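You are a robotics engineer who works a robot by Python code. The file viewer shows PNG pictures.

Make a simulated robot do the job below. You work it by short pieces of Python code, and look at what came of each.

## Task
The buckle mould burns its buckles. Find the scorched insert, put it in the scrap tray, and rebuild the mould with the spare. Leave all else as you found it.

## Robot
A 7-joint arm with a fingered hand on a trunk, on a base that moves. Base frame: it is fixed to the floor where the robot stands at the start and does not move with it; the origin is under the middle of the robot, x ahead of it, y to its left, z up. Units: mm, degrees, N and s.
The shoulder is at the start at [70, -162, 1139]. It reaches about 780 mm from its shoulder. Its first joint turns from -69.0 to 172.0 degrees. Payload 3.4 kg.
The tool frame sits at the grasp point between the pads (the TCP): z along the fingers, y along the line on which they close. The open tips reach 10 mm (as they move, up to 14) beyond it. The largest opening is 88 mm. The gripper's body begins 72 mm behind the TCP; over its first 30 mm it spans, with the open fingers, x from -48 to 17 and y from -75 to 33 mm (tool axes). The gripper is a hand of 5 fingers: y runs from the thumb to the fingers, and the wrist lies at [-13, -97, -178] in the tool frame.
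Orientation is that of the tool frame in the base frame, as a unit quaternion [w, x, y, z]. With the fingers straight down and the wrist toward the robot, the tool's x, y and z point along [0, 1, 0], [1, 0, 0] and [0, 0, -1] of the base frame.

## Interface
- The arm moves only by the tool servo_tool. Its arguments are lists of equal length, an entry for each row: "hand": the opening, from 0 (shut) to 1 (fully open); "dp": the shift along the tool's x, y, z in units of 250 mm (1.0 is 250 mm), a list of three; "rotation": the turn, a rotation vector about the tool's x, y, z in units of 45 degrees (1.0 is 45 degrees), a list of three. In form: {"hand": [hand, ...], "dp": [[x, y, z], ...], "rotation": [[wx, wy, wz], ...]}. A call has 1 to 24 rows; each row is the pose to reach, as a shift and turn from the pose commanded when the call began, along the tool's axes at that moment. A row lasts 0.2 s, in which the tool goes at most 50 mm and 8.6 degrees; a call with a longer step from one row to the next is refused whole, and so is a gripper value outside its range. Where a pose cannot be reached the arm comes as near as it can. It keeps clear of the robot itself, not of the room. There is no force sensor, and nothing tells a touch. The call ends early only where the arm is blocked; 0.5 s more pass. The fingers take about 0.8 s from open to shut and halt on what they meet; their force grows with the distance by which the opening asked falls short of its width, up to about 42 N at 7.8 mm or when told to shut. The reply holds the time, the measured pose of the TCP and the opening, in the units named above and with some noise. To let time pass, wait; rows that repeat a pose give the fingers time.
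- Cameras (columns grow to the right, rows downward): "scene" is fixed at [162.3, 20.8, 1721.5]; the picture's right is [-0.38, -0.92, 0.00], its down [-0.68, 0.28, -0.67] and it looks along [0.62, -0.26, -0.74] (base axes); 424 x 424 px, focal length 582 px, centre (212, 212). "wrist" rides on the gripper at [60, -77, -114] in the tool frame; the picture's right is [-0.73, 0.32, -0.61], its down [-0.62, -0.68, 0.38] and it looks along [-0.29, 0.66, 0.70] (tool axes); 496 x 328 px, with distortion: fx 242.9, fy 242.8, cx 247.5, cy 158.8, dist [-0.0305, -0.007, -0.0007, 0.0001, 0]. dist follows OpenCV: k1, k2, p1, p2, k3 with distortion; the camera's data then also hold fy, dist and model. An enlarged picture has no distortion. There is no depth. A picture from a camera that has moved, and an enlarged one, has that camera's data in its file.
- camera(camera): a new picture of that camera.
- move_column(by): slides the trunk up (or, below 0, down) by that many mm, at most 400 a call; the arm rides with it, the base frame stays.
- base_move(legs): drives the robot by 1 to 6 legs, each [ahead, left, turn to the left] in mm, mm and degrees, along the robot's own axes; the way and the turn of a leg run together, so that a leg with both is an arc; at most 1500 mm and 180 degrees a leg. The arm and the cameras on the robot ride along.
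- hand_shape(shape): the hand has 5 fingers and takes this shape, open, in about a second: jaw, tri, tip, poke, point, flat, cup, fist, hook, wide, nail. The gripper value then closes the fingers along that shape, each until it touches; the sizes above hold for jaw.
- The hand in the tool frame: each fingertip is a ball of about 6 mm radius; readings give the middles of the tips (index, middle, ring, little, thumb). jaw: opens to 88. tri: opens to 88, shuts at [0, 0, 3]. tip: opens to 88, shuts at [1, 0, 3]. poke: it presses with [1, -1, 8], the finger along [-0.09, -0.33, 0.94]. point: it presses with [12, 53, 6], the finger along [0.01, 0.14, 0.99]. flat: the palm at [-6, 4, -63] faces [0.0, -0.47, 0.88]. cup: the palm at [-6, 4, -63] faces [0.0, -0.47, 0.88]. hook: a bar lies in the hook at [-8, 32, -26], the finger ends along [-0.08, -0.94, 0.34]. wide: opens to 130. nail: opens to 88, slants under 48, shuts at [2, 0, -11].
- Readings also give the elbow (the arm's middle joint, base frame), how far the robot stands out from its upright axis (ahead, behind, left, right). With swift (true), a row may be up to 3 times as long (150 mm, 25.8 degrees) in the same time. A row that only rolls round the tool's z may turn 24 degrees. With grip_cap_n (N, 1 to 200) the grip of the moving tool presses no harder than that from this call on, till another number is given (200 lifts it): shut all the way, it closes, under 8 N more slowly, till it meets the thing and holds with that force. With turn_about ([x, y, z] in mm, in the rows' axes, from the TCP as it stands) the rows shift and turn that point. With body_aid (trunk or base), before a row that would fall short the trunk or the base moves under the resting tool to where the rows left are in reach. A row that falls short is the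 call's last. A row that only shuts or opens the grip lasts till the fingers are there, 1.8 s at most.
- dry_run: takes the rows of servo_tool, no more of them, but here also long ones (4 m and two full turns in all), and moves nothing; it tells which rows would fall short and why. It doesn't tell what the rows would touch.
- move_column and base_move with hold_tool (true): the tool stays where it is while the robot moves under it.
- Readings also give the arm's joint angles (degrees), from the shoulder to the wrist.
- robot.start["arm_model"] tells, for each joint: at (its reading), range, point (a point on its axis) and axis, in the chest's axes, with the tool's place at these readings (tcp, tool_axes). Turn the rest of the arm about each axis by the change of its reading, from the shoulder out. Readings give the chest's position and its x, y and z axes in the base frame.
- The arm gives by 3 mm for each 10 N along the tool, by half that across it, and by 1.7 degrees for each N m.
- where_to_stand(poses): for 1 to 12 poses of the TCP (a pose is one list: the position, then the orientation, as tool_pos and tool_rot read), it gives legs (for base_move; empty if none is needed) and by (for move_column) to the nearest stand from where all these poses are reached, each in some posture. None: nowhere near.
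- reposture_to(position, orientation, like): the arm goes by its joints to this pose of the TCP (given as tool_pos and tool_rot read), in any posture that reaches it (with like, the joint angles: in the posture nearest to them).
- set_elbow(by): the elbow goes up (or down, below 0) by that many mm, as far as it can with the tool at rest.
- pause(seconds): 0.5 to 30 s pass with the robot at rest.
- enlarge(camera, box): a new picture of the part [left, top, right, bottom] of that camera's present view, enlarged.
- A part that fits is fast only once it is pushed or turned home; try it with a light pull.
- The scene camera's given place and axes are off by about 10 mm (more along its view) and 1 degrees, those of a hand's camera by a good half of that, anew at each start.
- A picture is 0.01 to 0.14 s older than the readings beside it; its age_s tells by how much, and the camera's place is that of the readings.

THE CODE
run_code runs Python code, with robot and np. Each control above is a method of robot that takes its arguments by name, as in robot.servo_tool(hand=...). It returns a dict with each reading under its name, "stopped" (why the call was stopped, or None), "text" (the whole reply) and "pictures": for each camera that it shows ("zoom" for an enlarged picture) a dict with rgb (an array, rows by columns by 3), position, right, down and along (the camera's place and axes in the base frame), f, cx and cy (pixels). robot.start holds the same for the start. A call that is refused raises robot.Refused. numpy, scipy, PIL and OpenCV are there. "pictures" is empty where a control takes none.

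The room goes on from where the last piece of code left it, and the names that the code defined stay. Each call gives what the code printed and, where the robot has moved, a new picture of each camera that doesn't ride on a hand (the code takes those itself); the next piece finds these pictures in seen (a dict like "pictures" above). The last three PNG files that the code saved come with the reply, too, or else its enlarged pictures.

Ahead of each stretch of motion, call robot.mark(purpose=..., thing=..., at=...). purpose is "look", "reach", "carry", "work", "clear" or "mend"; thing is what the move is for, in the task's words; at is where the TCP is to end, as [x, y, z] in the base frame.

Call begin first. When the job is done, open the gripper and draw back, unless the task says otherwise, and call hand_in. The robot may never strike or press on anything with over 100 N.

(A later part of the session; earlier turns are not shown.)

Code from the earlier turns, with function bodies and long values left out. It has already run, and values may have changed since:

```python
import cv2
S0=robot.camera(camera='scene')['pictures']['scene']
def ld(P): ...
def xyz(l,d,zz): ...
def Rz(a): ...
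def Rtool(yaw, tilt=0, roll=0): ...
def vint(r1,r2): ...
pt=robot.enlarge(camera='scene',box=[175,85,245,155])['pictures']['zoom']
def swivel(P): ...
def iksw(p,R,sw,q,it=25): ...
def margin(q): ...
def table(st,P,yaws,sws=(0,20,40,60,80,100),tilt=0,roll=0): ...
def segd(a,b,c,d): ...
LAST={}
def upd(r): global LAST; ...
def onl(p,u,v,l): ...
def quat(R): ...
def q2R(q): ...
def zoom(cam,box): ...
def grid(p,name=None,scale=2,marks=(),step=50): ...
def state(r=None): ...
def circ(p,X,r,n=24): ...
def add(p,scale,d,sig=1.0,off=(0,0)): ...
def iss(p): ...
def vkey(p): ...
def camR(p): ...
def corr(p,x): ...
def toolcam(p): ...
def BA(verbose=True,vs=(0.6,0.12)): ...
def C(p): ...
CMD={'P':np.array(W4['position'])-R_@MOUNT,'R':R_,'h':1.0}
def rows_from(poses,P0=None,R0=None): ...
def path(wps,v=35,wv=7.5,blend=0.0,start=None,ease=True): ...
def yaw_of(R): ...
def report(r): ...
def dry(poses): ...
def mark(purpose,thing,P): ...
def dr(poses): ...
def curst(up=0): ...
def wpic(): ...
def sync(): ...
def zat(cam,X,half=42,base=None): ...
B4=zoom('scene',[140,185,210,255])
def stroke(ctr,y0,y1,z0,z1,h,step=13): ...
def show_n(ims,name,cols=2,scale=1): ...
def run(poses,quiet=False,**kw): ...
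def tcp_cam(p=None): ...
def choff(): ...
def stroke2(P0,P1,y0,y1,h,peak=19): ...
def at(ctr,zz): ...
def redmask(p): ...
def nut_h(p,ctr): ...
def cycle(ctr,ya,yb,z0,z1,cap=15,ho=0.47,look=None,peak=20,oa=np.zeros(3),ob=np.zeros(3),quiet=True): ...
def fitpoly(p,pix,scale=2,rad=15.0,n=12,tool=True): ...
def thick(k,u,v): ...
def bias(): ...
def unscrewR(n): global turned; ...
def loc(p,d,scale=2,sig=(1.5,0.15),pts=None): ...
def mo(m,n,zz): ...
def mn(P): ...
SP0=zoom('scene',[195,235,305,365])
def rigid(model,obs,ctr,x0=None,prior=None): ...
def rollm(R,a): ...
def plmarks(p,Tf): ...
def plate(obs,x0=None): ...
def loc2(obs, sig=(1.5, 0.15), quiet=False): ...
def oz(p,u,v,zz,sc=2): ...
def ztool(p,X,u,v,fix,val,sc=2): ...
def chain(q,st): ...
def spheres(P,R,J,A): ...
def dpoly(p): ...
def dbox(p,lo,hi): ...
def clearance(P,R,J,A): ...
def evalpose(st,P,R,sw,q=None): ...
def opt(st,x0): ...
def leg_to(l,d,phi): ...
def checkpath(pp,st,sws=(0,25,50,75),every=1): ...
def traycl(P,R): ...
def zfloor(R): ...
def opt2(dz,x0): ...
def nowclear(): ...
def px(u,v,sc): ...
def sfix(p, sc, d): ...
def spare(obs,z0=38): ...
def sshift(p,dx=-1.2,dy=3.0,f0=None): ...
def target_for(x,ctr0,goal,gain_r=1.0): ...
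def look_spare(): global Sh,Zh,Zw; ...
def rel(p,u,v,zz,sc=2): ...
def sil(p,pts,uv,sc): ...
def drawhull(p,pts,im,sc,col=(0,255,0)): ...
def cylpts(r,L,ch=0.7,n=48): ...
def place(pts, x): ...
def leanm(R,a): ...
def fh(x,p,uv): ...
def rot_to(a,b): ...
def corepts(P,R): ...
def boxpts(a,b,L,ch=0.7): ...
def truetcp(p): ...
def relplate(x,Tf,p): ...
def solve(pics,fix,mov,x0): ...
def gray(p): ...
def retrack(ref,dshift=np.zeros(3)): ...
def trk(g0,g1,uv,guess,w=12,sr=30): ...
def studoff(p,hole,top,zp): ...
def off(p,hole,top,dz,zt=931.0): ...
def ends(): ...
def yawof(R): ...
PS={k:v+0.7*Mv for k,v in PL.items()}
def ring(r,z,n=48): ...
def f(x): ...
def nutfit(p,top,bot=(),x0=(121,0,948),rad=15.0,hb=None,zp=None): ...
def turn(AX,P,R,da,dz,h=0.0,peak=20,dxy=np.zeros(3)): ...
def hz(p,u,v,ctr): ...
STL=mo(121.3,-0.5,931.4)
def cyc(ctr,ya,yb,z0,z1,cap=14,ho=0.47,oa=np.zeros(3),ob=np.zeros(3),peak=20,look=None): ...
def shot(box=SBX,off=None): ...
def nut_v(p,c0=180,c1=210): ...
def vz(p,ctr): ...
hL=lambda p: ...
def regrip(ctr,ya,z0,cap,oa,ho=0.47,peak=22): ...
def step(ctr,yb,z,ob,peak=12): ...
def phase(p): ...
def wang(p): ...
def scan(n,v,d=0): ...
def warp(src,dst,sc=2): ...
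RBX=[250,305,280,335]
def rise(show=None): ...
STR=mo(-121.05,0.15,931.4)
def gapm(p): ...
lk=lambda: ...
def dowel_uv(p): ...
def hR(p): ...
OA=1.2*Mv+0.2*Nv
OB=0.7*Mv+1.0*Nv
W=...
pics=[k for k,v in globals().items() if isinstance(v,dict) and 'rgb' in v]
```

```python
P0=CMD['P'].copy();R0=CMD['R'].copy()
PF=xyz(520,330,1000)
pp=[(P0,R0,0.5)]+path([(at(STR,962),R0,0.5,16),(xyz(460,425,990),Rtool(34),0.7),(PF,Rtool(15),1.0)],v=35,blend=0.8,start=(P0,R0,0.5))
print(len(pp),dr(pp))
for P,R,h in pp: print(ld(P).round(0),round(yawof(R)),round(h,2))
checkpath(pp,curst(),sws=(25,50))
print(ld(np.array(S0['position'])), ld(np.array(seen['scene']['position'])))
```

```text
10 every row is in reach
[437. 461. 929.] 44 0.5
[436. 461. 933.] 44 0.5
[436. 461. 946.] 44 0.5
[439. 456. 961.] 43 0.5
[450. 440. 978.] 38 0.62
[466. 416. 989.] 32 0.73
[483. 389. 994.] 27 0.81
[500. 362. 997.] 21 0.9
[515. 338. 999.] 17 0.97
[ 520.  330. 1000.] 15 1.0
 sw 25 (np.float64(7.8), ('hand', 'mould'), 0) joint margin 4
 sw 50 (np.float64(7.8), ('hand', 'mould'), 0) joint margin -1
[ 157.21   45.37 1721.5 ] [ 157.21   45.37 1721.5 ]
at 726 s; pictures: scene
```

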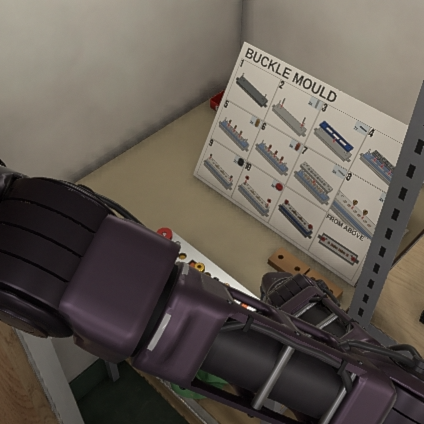

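```python
mark('clear','right nut',PF)
run(pp,quiet=True,grip_cap_n=20)
print(LAST['tool_pos'],LAST['finger_gap'],LAST['elbow'])
fa=zoom('scene',[140,215,310,385]);grid(fa,'fa.png',2)
fw=robot.camera(camera='wrist')['pictures']['wrist'];grid(fw,'fw.png',2)
fr=zoom('scene',RBX);grid(fr,'fr.png',2)
print(rise()[:2])
```

```text
[608.1, -93.9, 1004.3] 87.9 [274.6, -28.5, 1149.4]
(27.823529411764707, np.float64(164.5))
at 729 s; pictures: scene, fa.png, fw.png, fr.png
```

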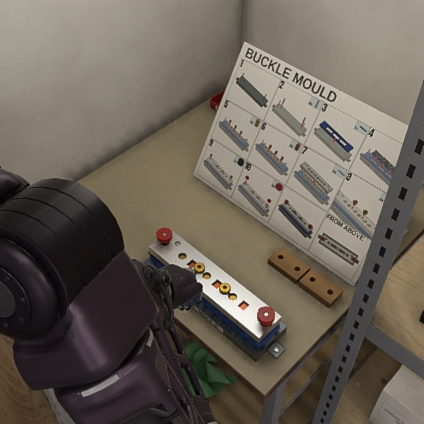

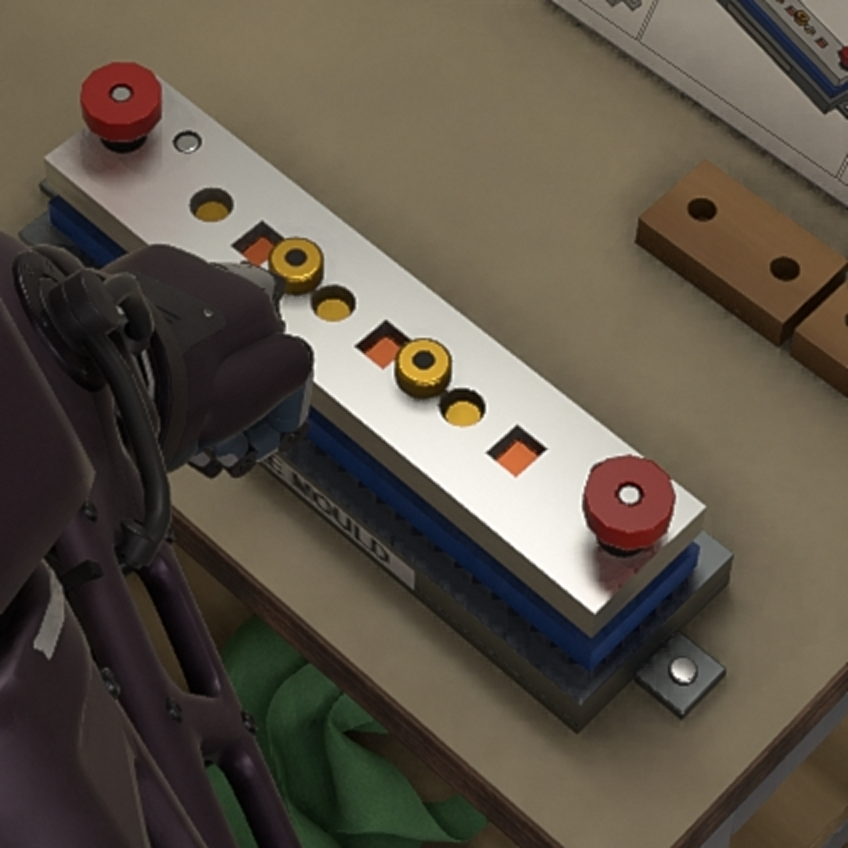

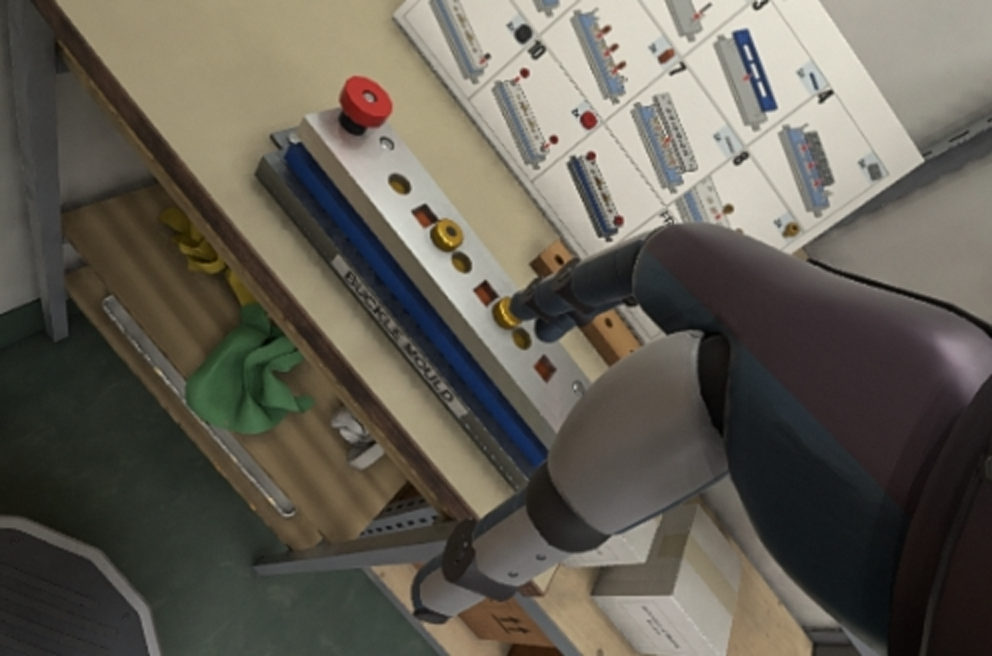

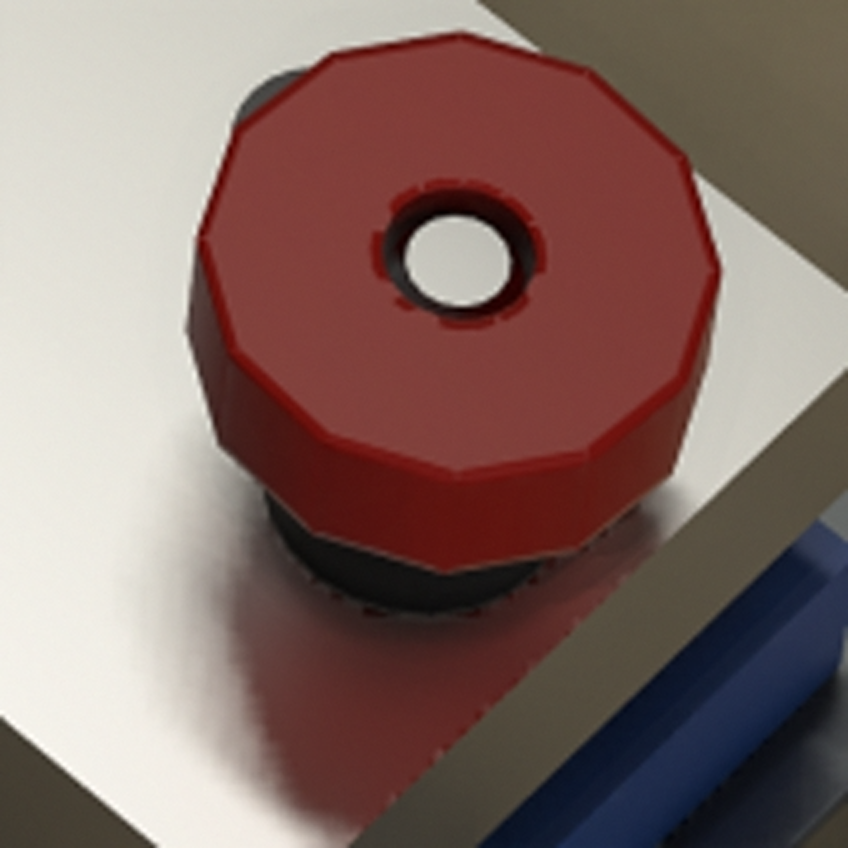

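```python
from PIL import Image
def im(p,s=1): 
    a=Image.fromarray(p['rgb'].astype('uint8'));return a.resize((int(a.width*s),int(a.height*s)),Image.LANCZOS)
cur=robot.camera(camera='scene')
print({k:cur[k] for k in ('t','tool_pos','finger_gap') if k in cur})
cs=cur['pictures']['scene']
c=Image.new('RGB',(1272,636));c.paste(im(S0,1.5),(0,0));c.paste(im(cs,1.5),(636,0));c.save('cmp0.png')
def boxof(p):
    k=p['f']/582.0;l=212-p['cx']/k;t=212-p['cy']/k;return [l,t,l+424/k,t+424/k]
names=['B4','B5','B','SP0','ps','pt','s31','sn']
c=Image.new('RGB',(424*4,424*2))
for i,k in enumerate(names):
    c.paste(im(globals()[k]),(424*(i%4),424*(i//4)));print(k,np.round(boxof(globals()[k]),1))
c.save('old.png')
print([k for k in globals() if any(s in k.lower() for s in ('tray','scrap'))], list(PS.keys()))
```

```text
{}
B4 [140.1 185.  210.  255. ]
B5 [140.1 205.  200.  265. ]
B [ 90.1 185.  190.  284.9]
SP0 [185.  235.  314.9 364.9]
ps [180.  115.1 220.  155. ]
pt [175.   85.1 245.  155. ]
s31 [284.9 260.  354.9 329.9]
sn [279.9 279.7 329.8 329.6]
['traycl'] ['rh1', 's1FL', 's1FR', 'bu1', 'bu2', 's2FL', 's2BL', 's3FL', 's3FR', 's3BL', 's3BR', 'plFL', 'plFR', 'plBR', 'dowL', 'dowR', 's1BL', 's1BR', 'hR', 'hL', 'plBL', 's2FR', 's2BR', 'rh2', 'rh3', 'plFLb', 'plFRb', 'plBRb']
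at 729 s; pictures: cmp0.png, old.png
```

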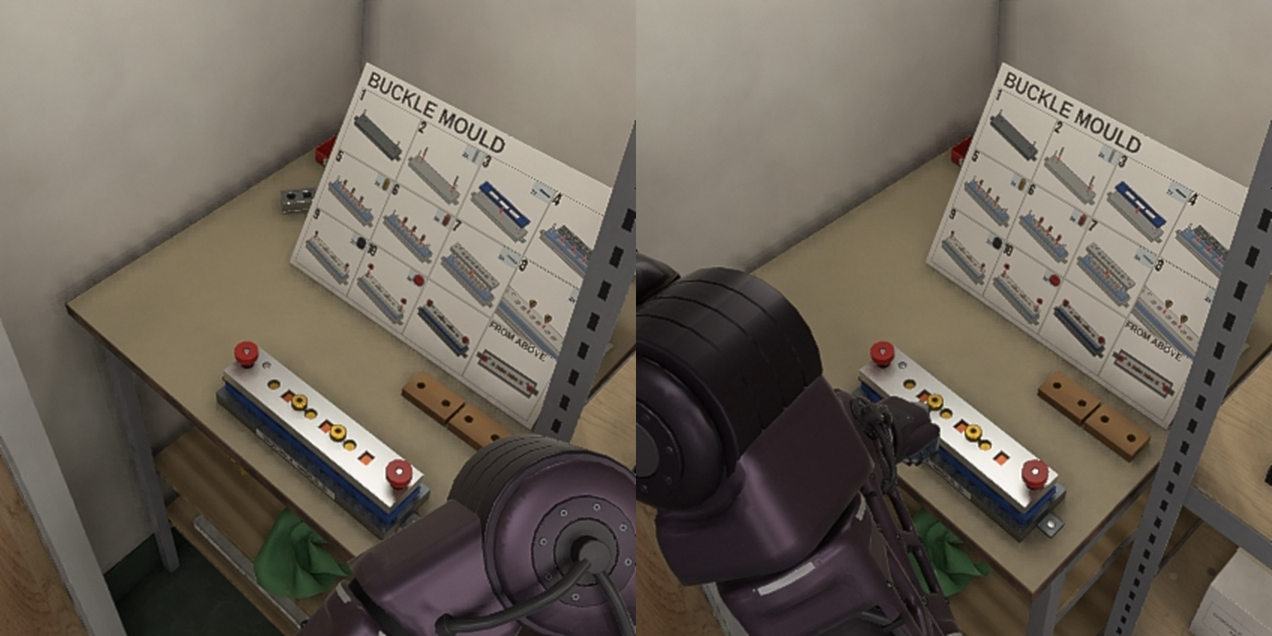

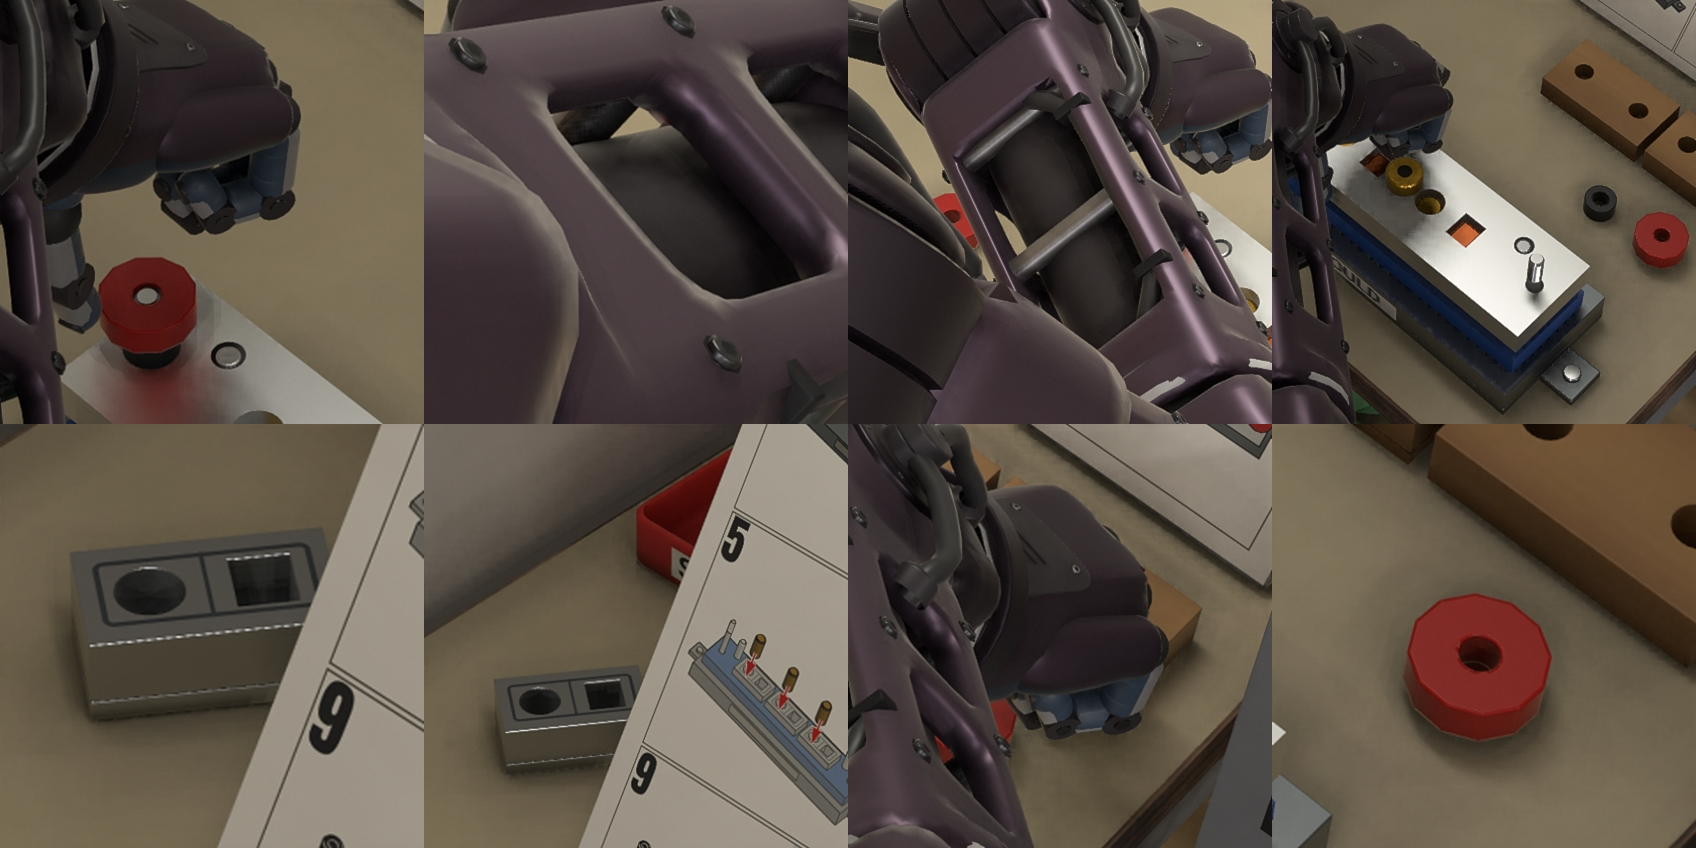

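```python
n1=zoom('scene',boxof(SP0));n2=zoom('scene',boxof(B4));n3=zoom('scene',boxof(pt))
def gray(p): return cv2.cvtColor(np.ascontiguousarray(p['rgb'].astype('uint8')),cv2.COLOR_RGB2GRAY).astype('float32')
def shift(a,b,box):
    l,t,r,bb=box;A=gray(a)[t:bb,l:r];Bm=gray(b)[t-6:bb+6,l-6:r+6];m=cv2.matchTemplate(Bm,A,cv2.TM_CCOEFF_NORMED);j,i=np.unravel_index(m.argmax(),m.shape)
    f=lambda x,y,z:0.5*(x-z)/(x-2*y+z)
    if not(0<i<12 and 0<j<12): return i-6,j-6,round(float(m.max()),2)
    return round(i-6+f(*m[j,i-1:i+2]),2),round(j-6+f(*m[j-1:j+2,i]),2),round(float(m.max()),2)
print('mm/px of height about', 960/SP0['f']/0.53)
for nm,bx in dict(square=(170,208,218,252),bush=(112,155,155,198),corner=(215,320,262,352),bolt=(278,352,325,398),rack=(272,50,380,130)).items(): print(nm,shift(SP0,n1,bx))
for nm,bx in dict(dowel=(205,335,252,375),nut=(105,250,200,355),corner=(66,355,110,410)).items(): print('L',nm,shift(B4,n2,bx))
print('tray',shift(pt,n3,(205,40,270,160)),'sheet',shift(pt,n3,(280,85,400,300)))
c=Image.new('RGB',(424*3,848))
for i,(a,b) in enumerate([(SP0,n1),(B4,n2),(pt,n3)]): c.paste(im(a),(424*i,0));c.paste(im(b),(424*i,424))
c.save('cmp1.png')
grid(zoom('wrist',[120,30,290,250]),'fw2.png',2)
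grid(zoom('wrist',[220,150,310,240]),'fw3.png',2)
```

```text
mm/px of height about 0.9534772620503137
square (np.float64(-2.58), np.float64(-0.64), 0.94)
bush (np.float64(-2.27), np.float64(-1.12), 0.64)
corner (np.float64(-3.71), np.float64(-0.29), 0.93)
bolt (np.float64(0.13), np.float64(0.11), 0.98)
rack (np.float64(0.2), np.float64(-0.01), 1.0)
L dowel (np.float64(-0.93), np.float64(-1.14), 0.93)
L nut (np.float64(-0.35), np.float64(0.01), 0.89)
L corner (np.float64(-1.59), np.float64(-2.18), 0.85)
tray (np.float64(-0.23), np.float64(-0.11), 0.99) sheet (np.float64(0.07), np.float64(-0.27), 0.99)
at 729 s; pictures: cmp1.png, fw2.png, fw3.png
```

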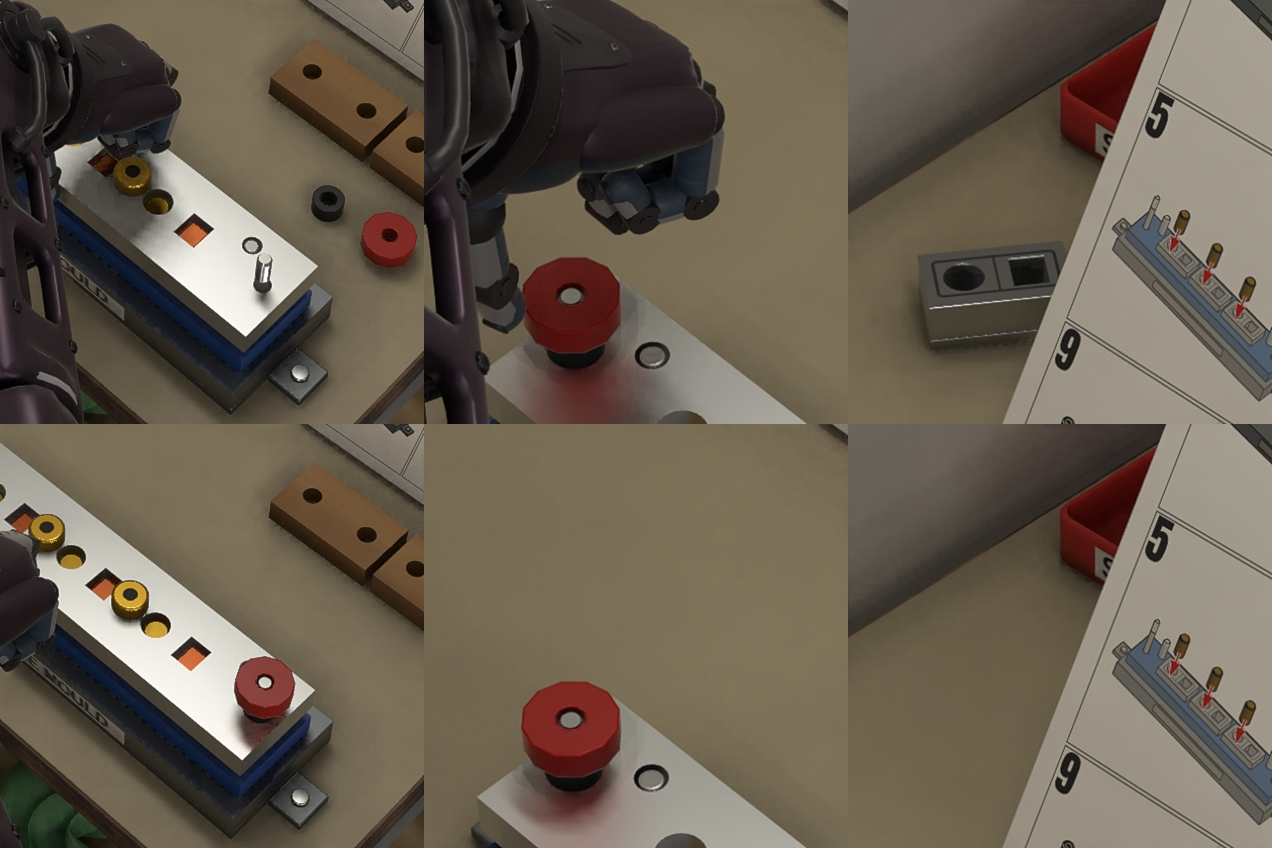

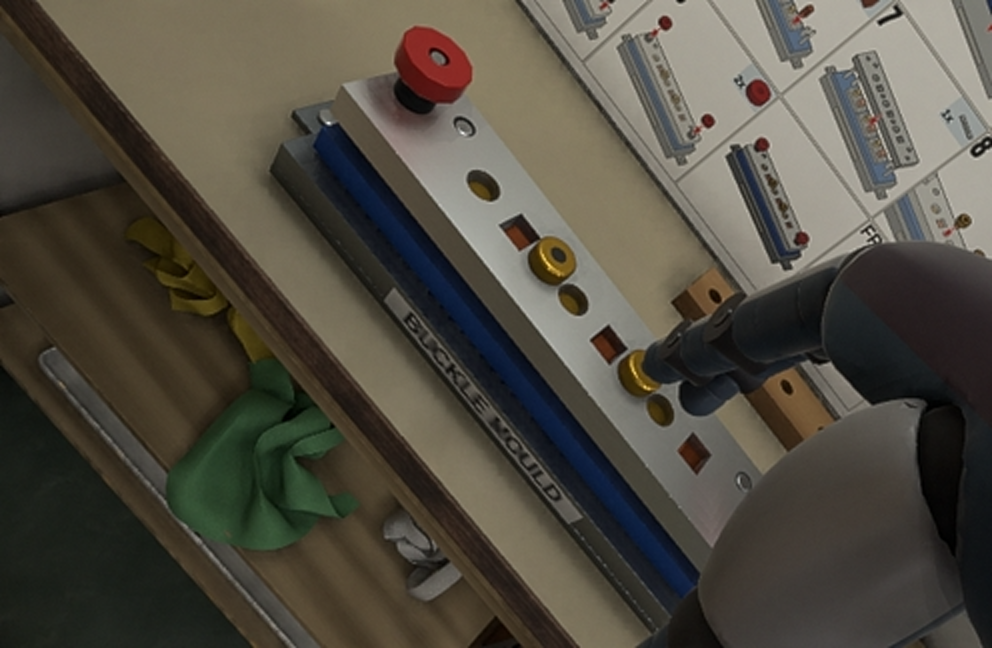

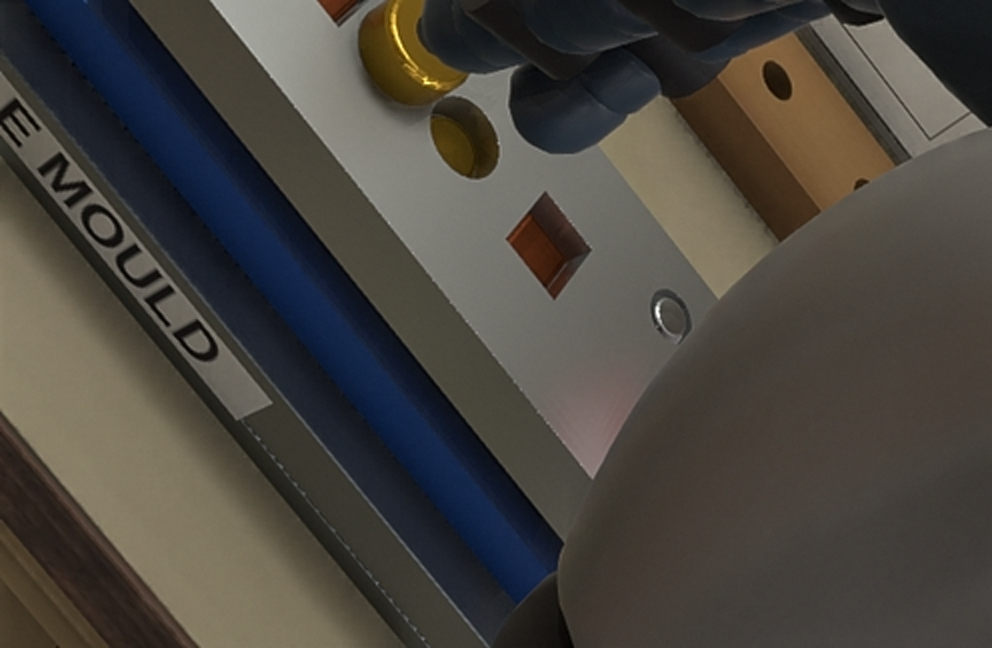

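Request:
hand_in()

```text
Handed in.
```

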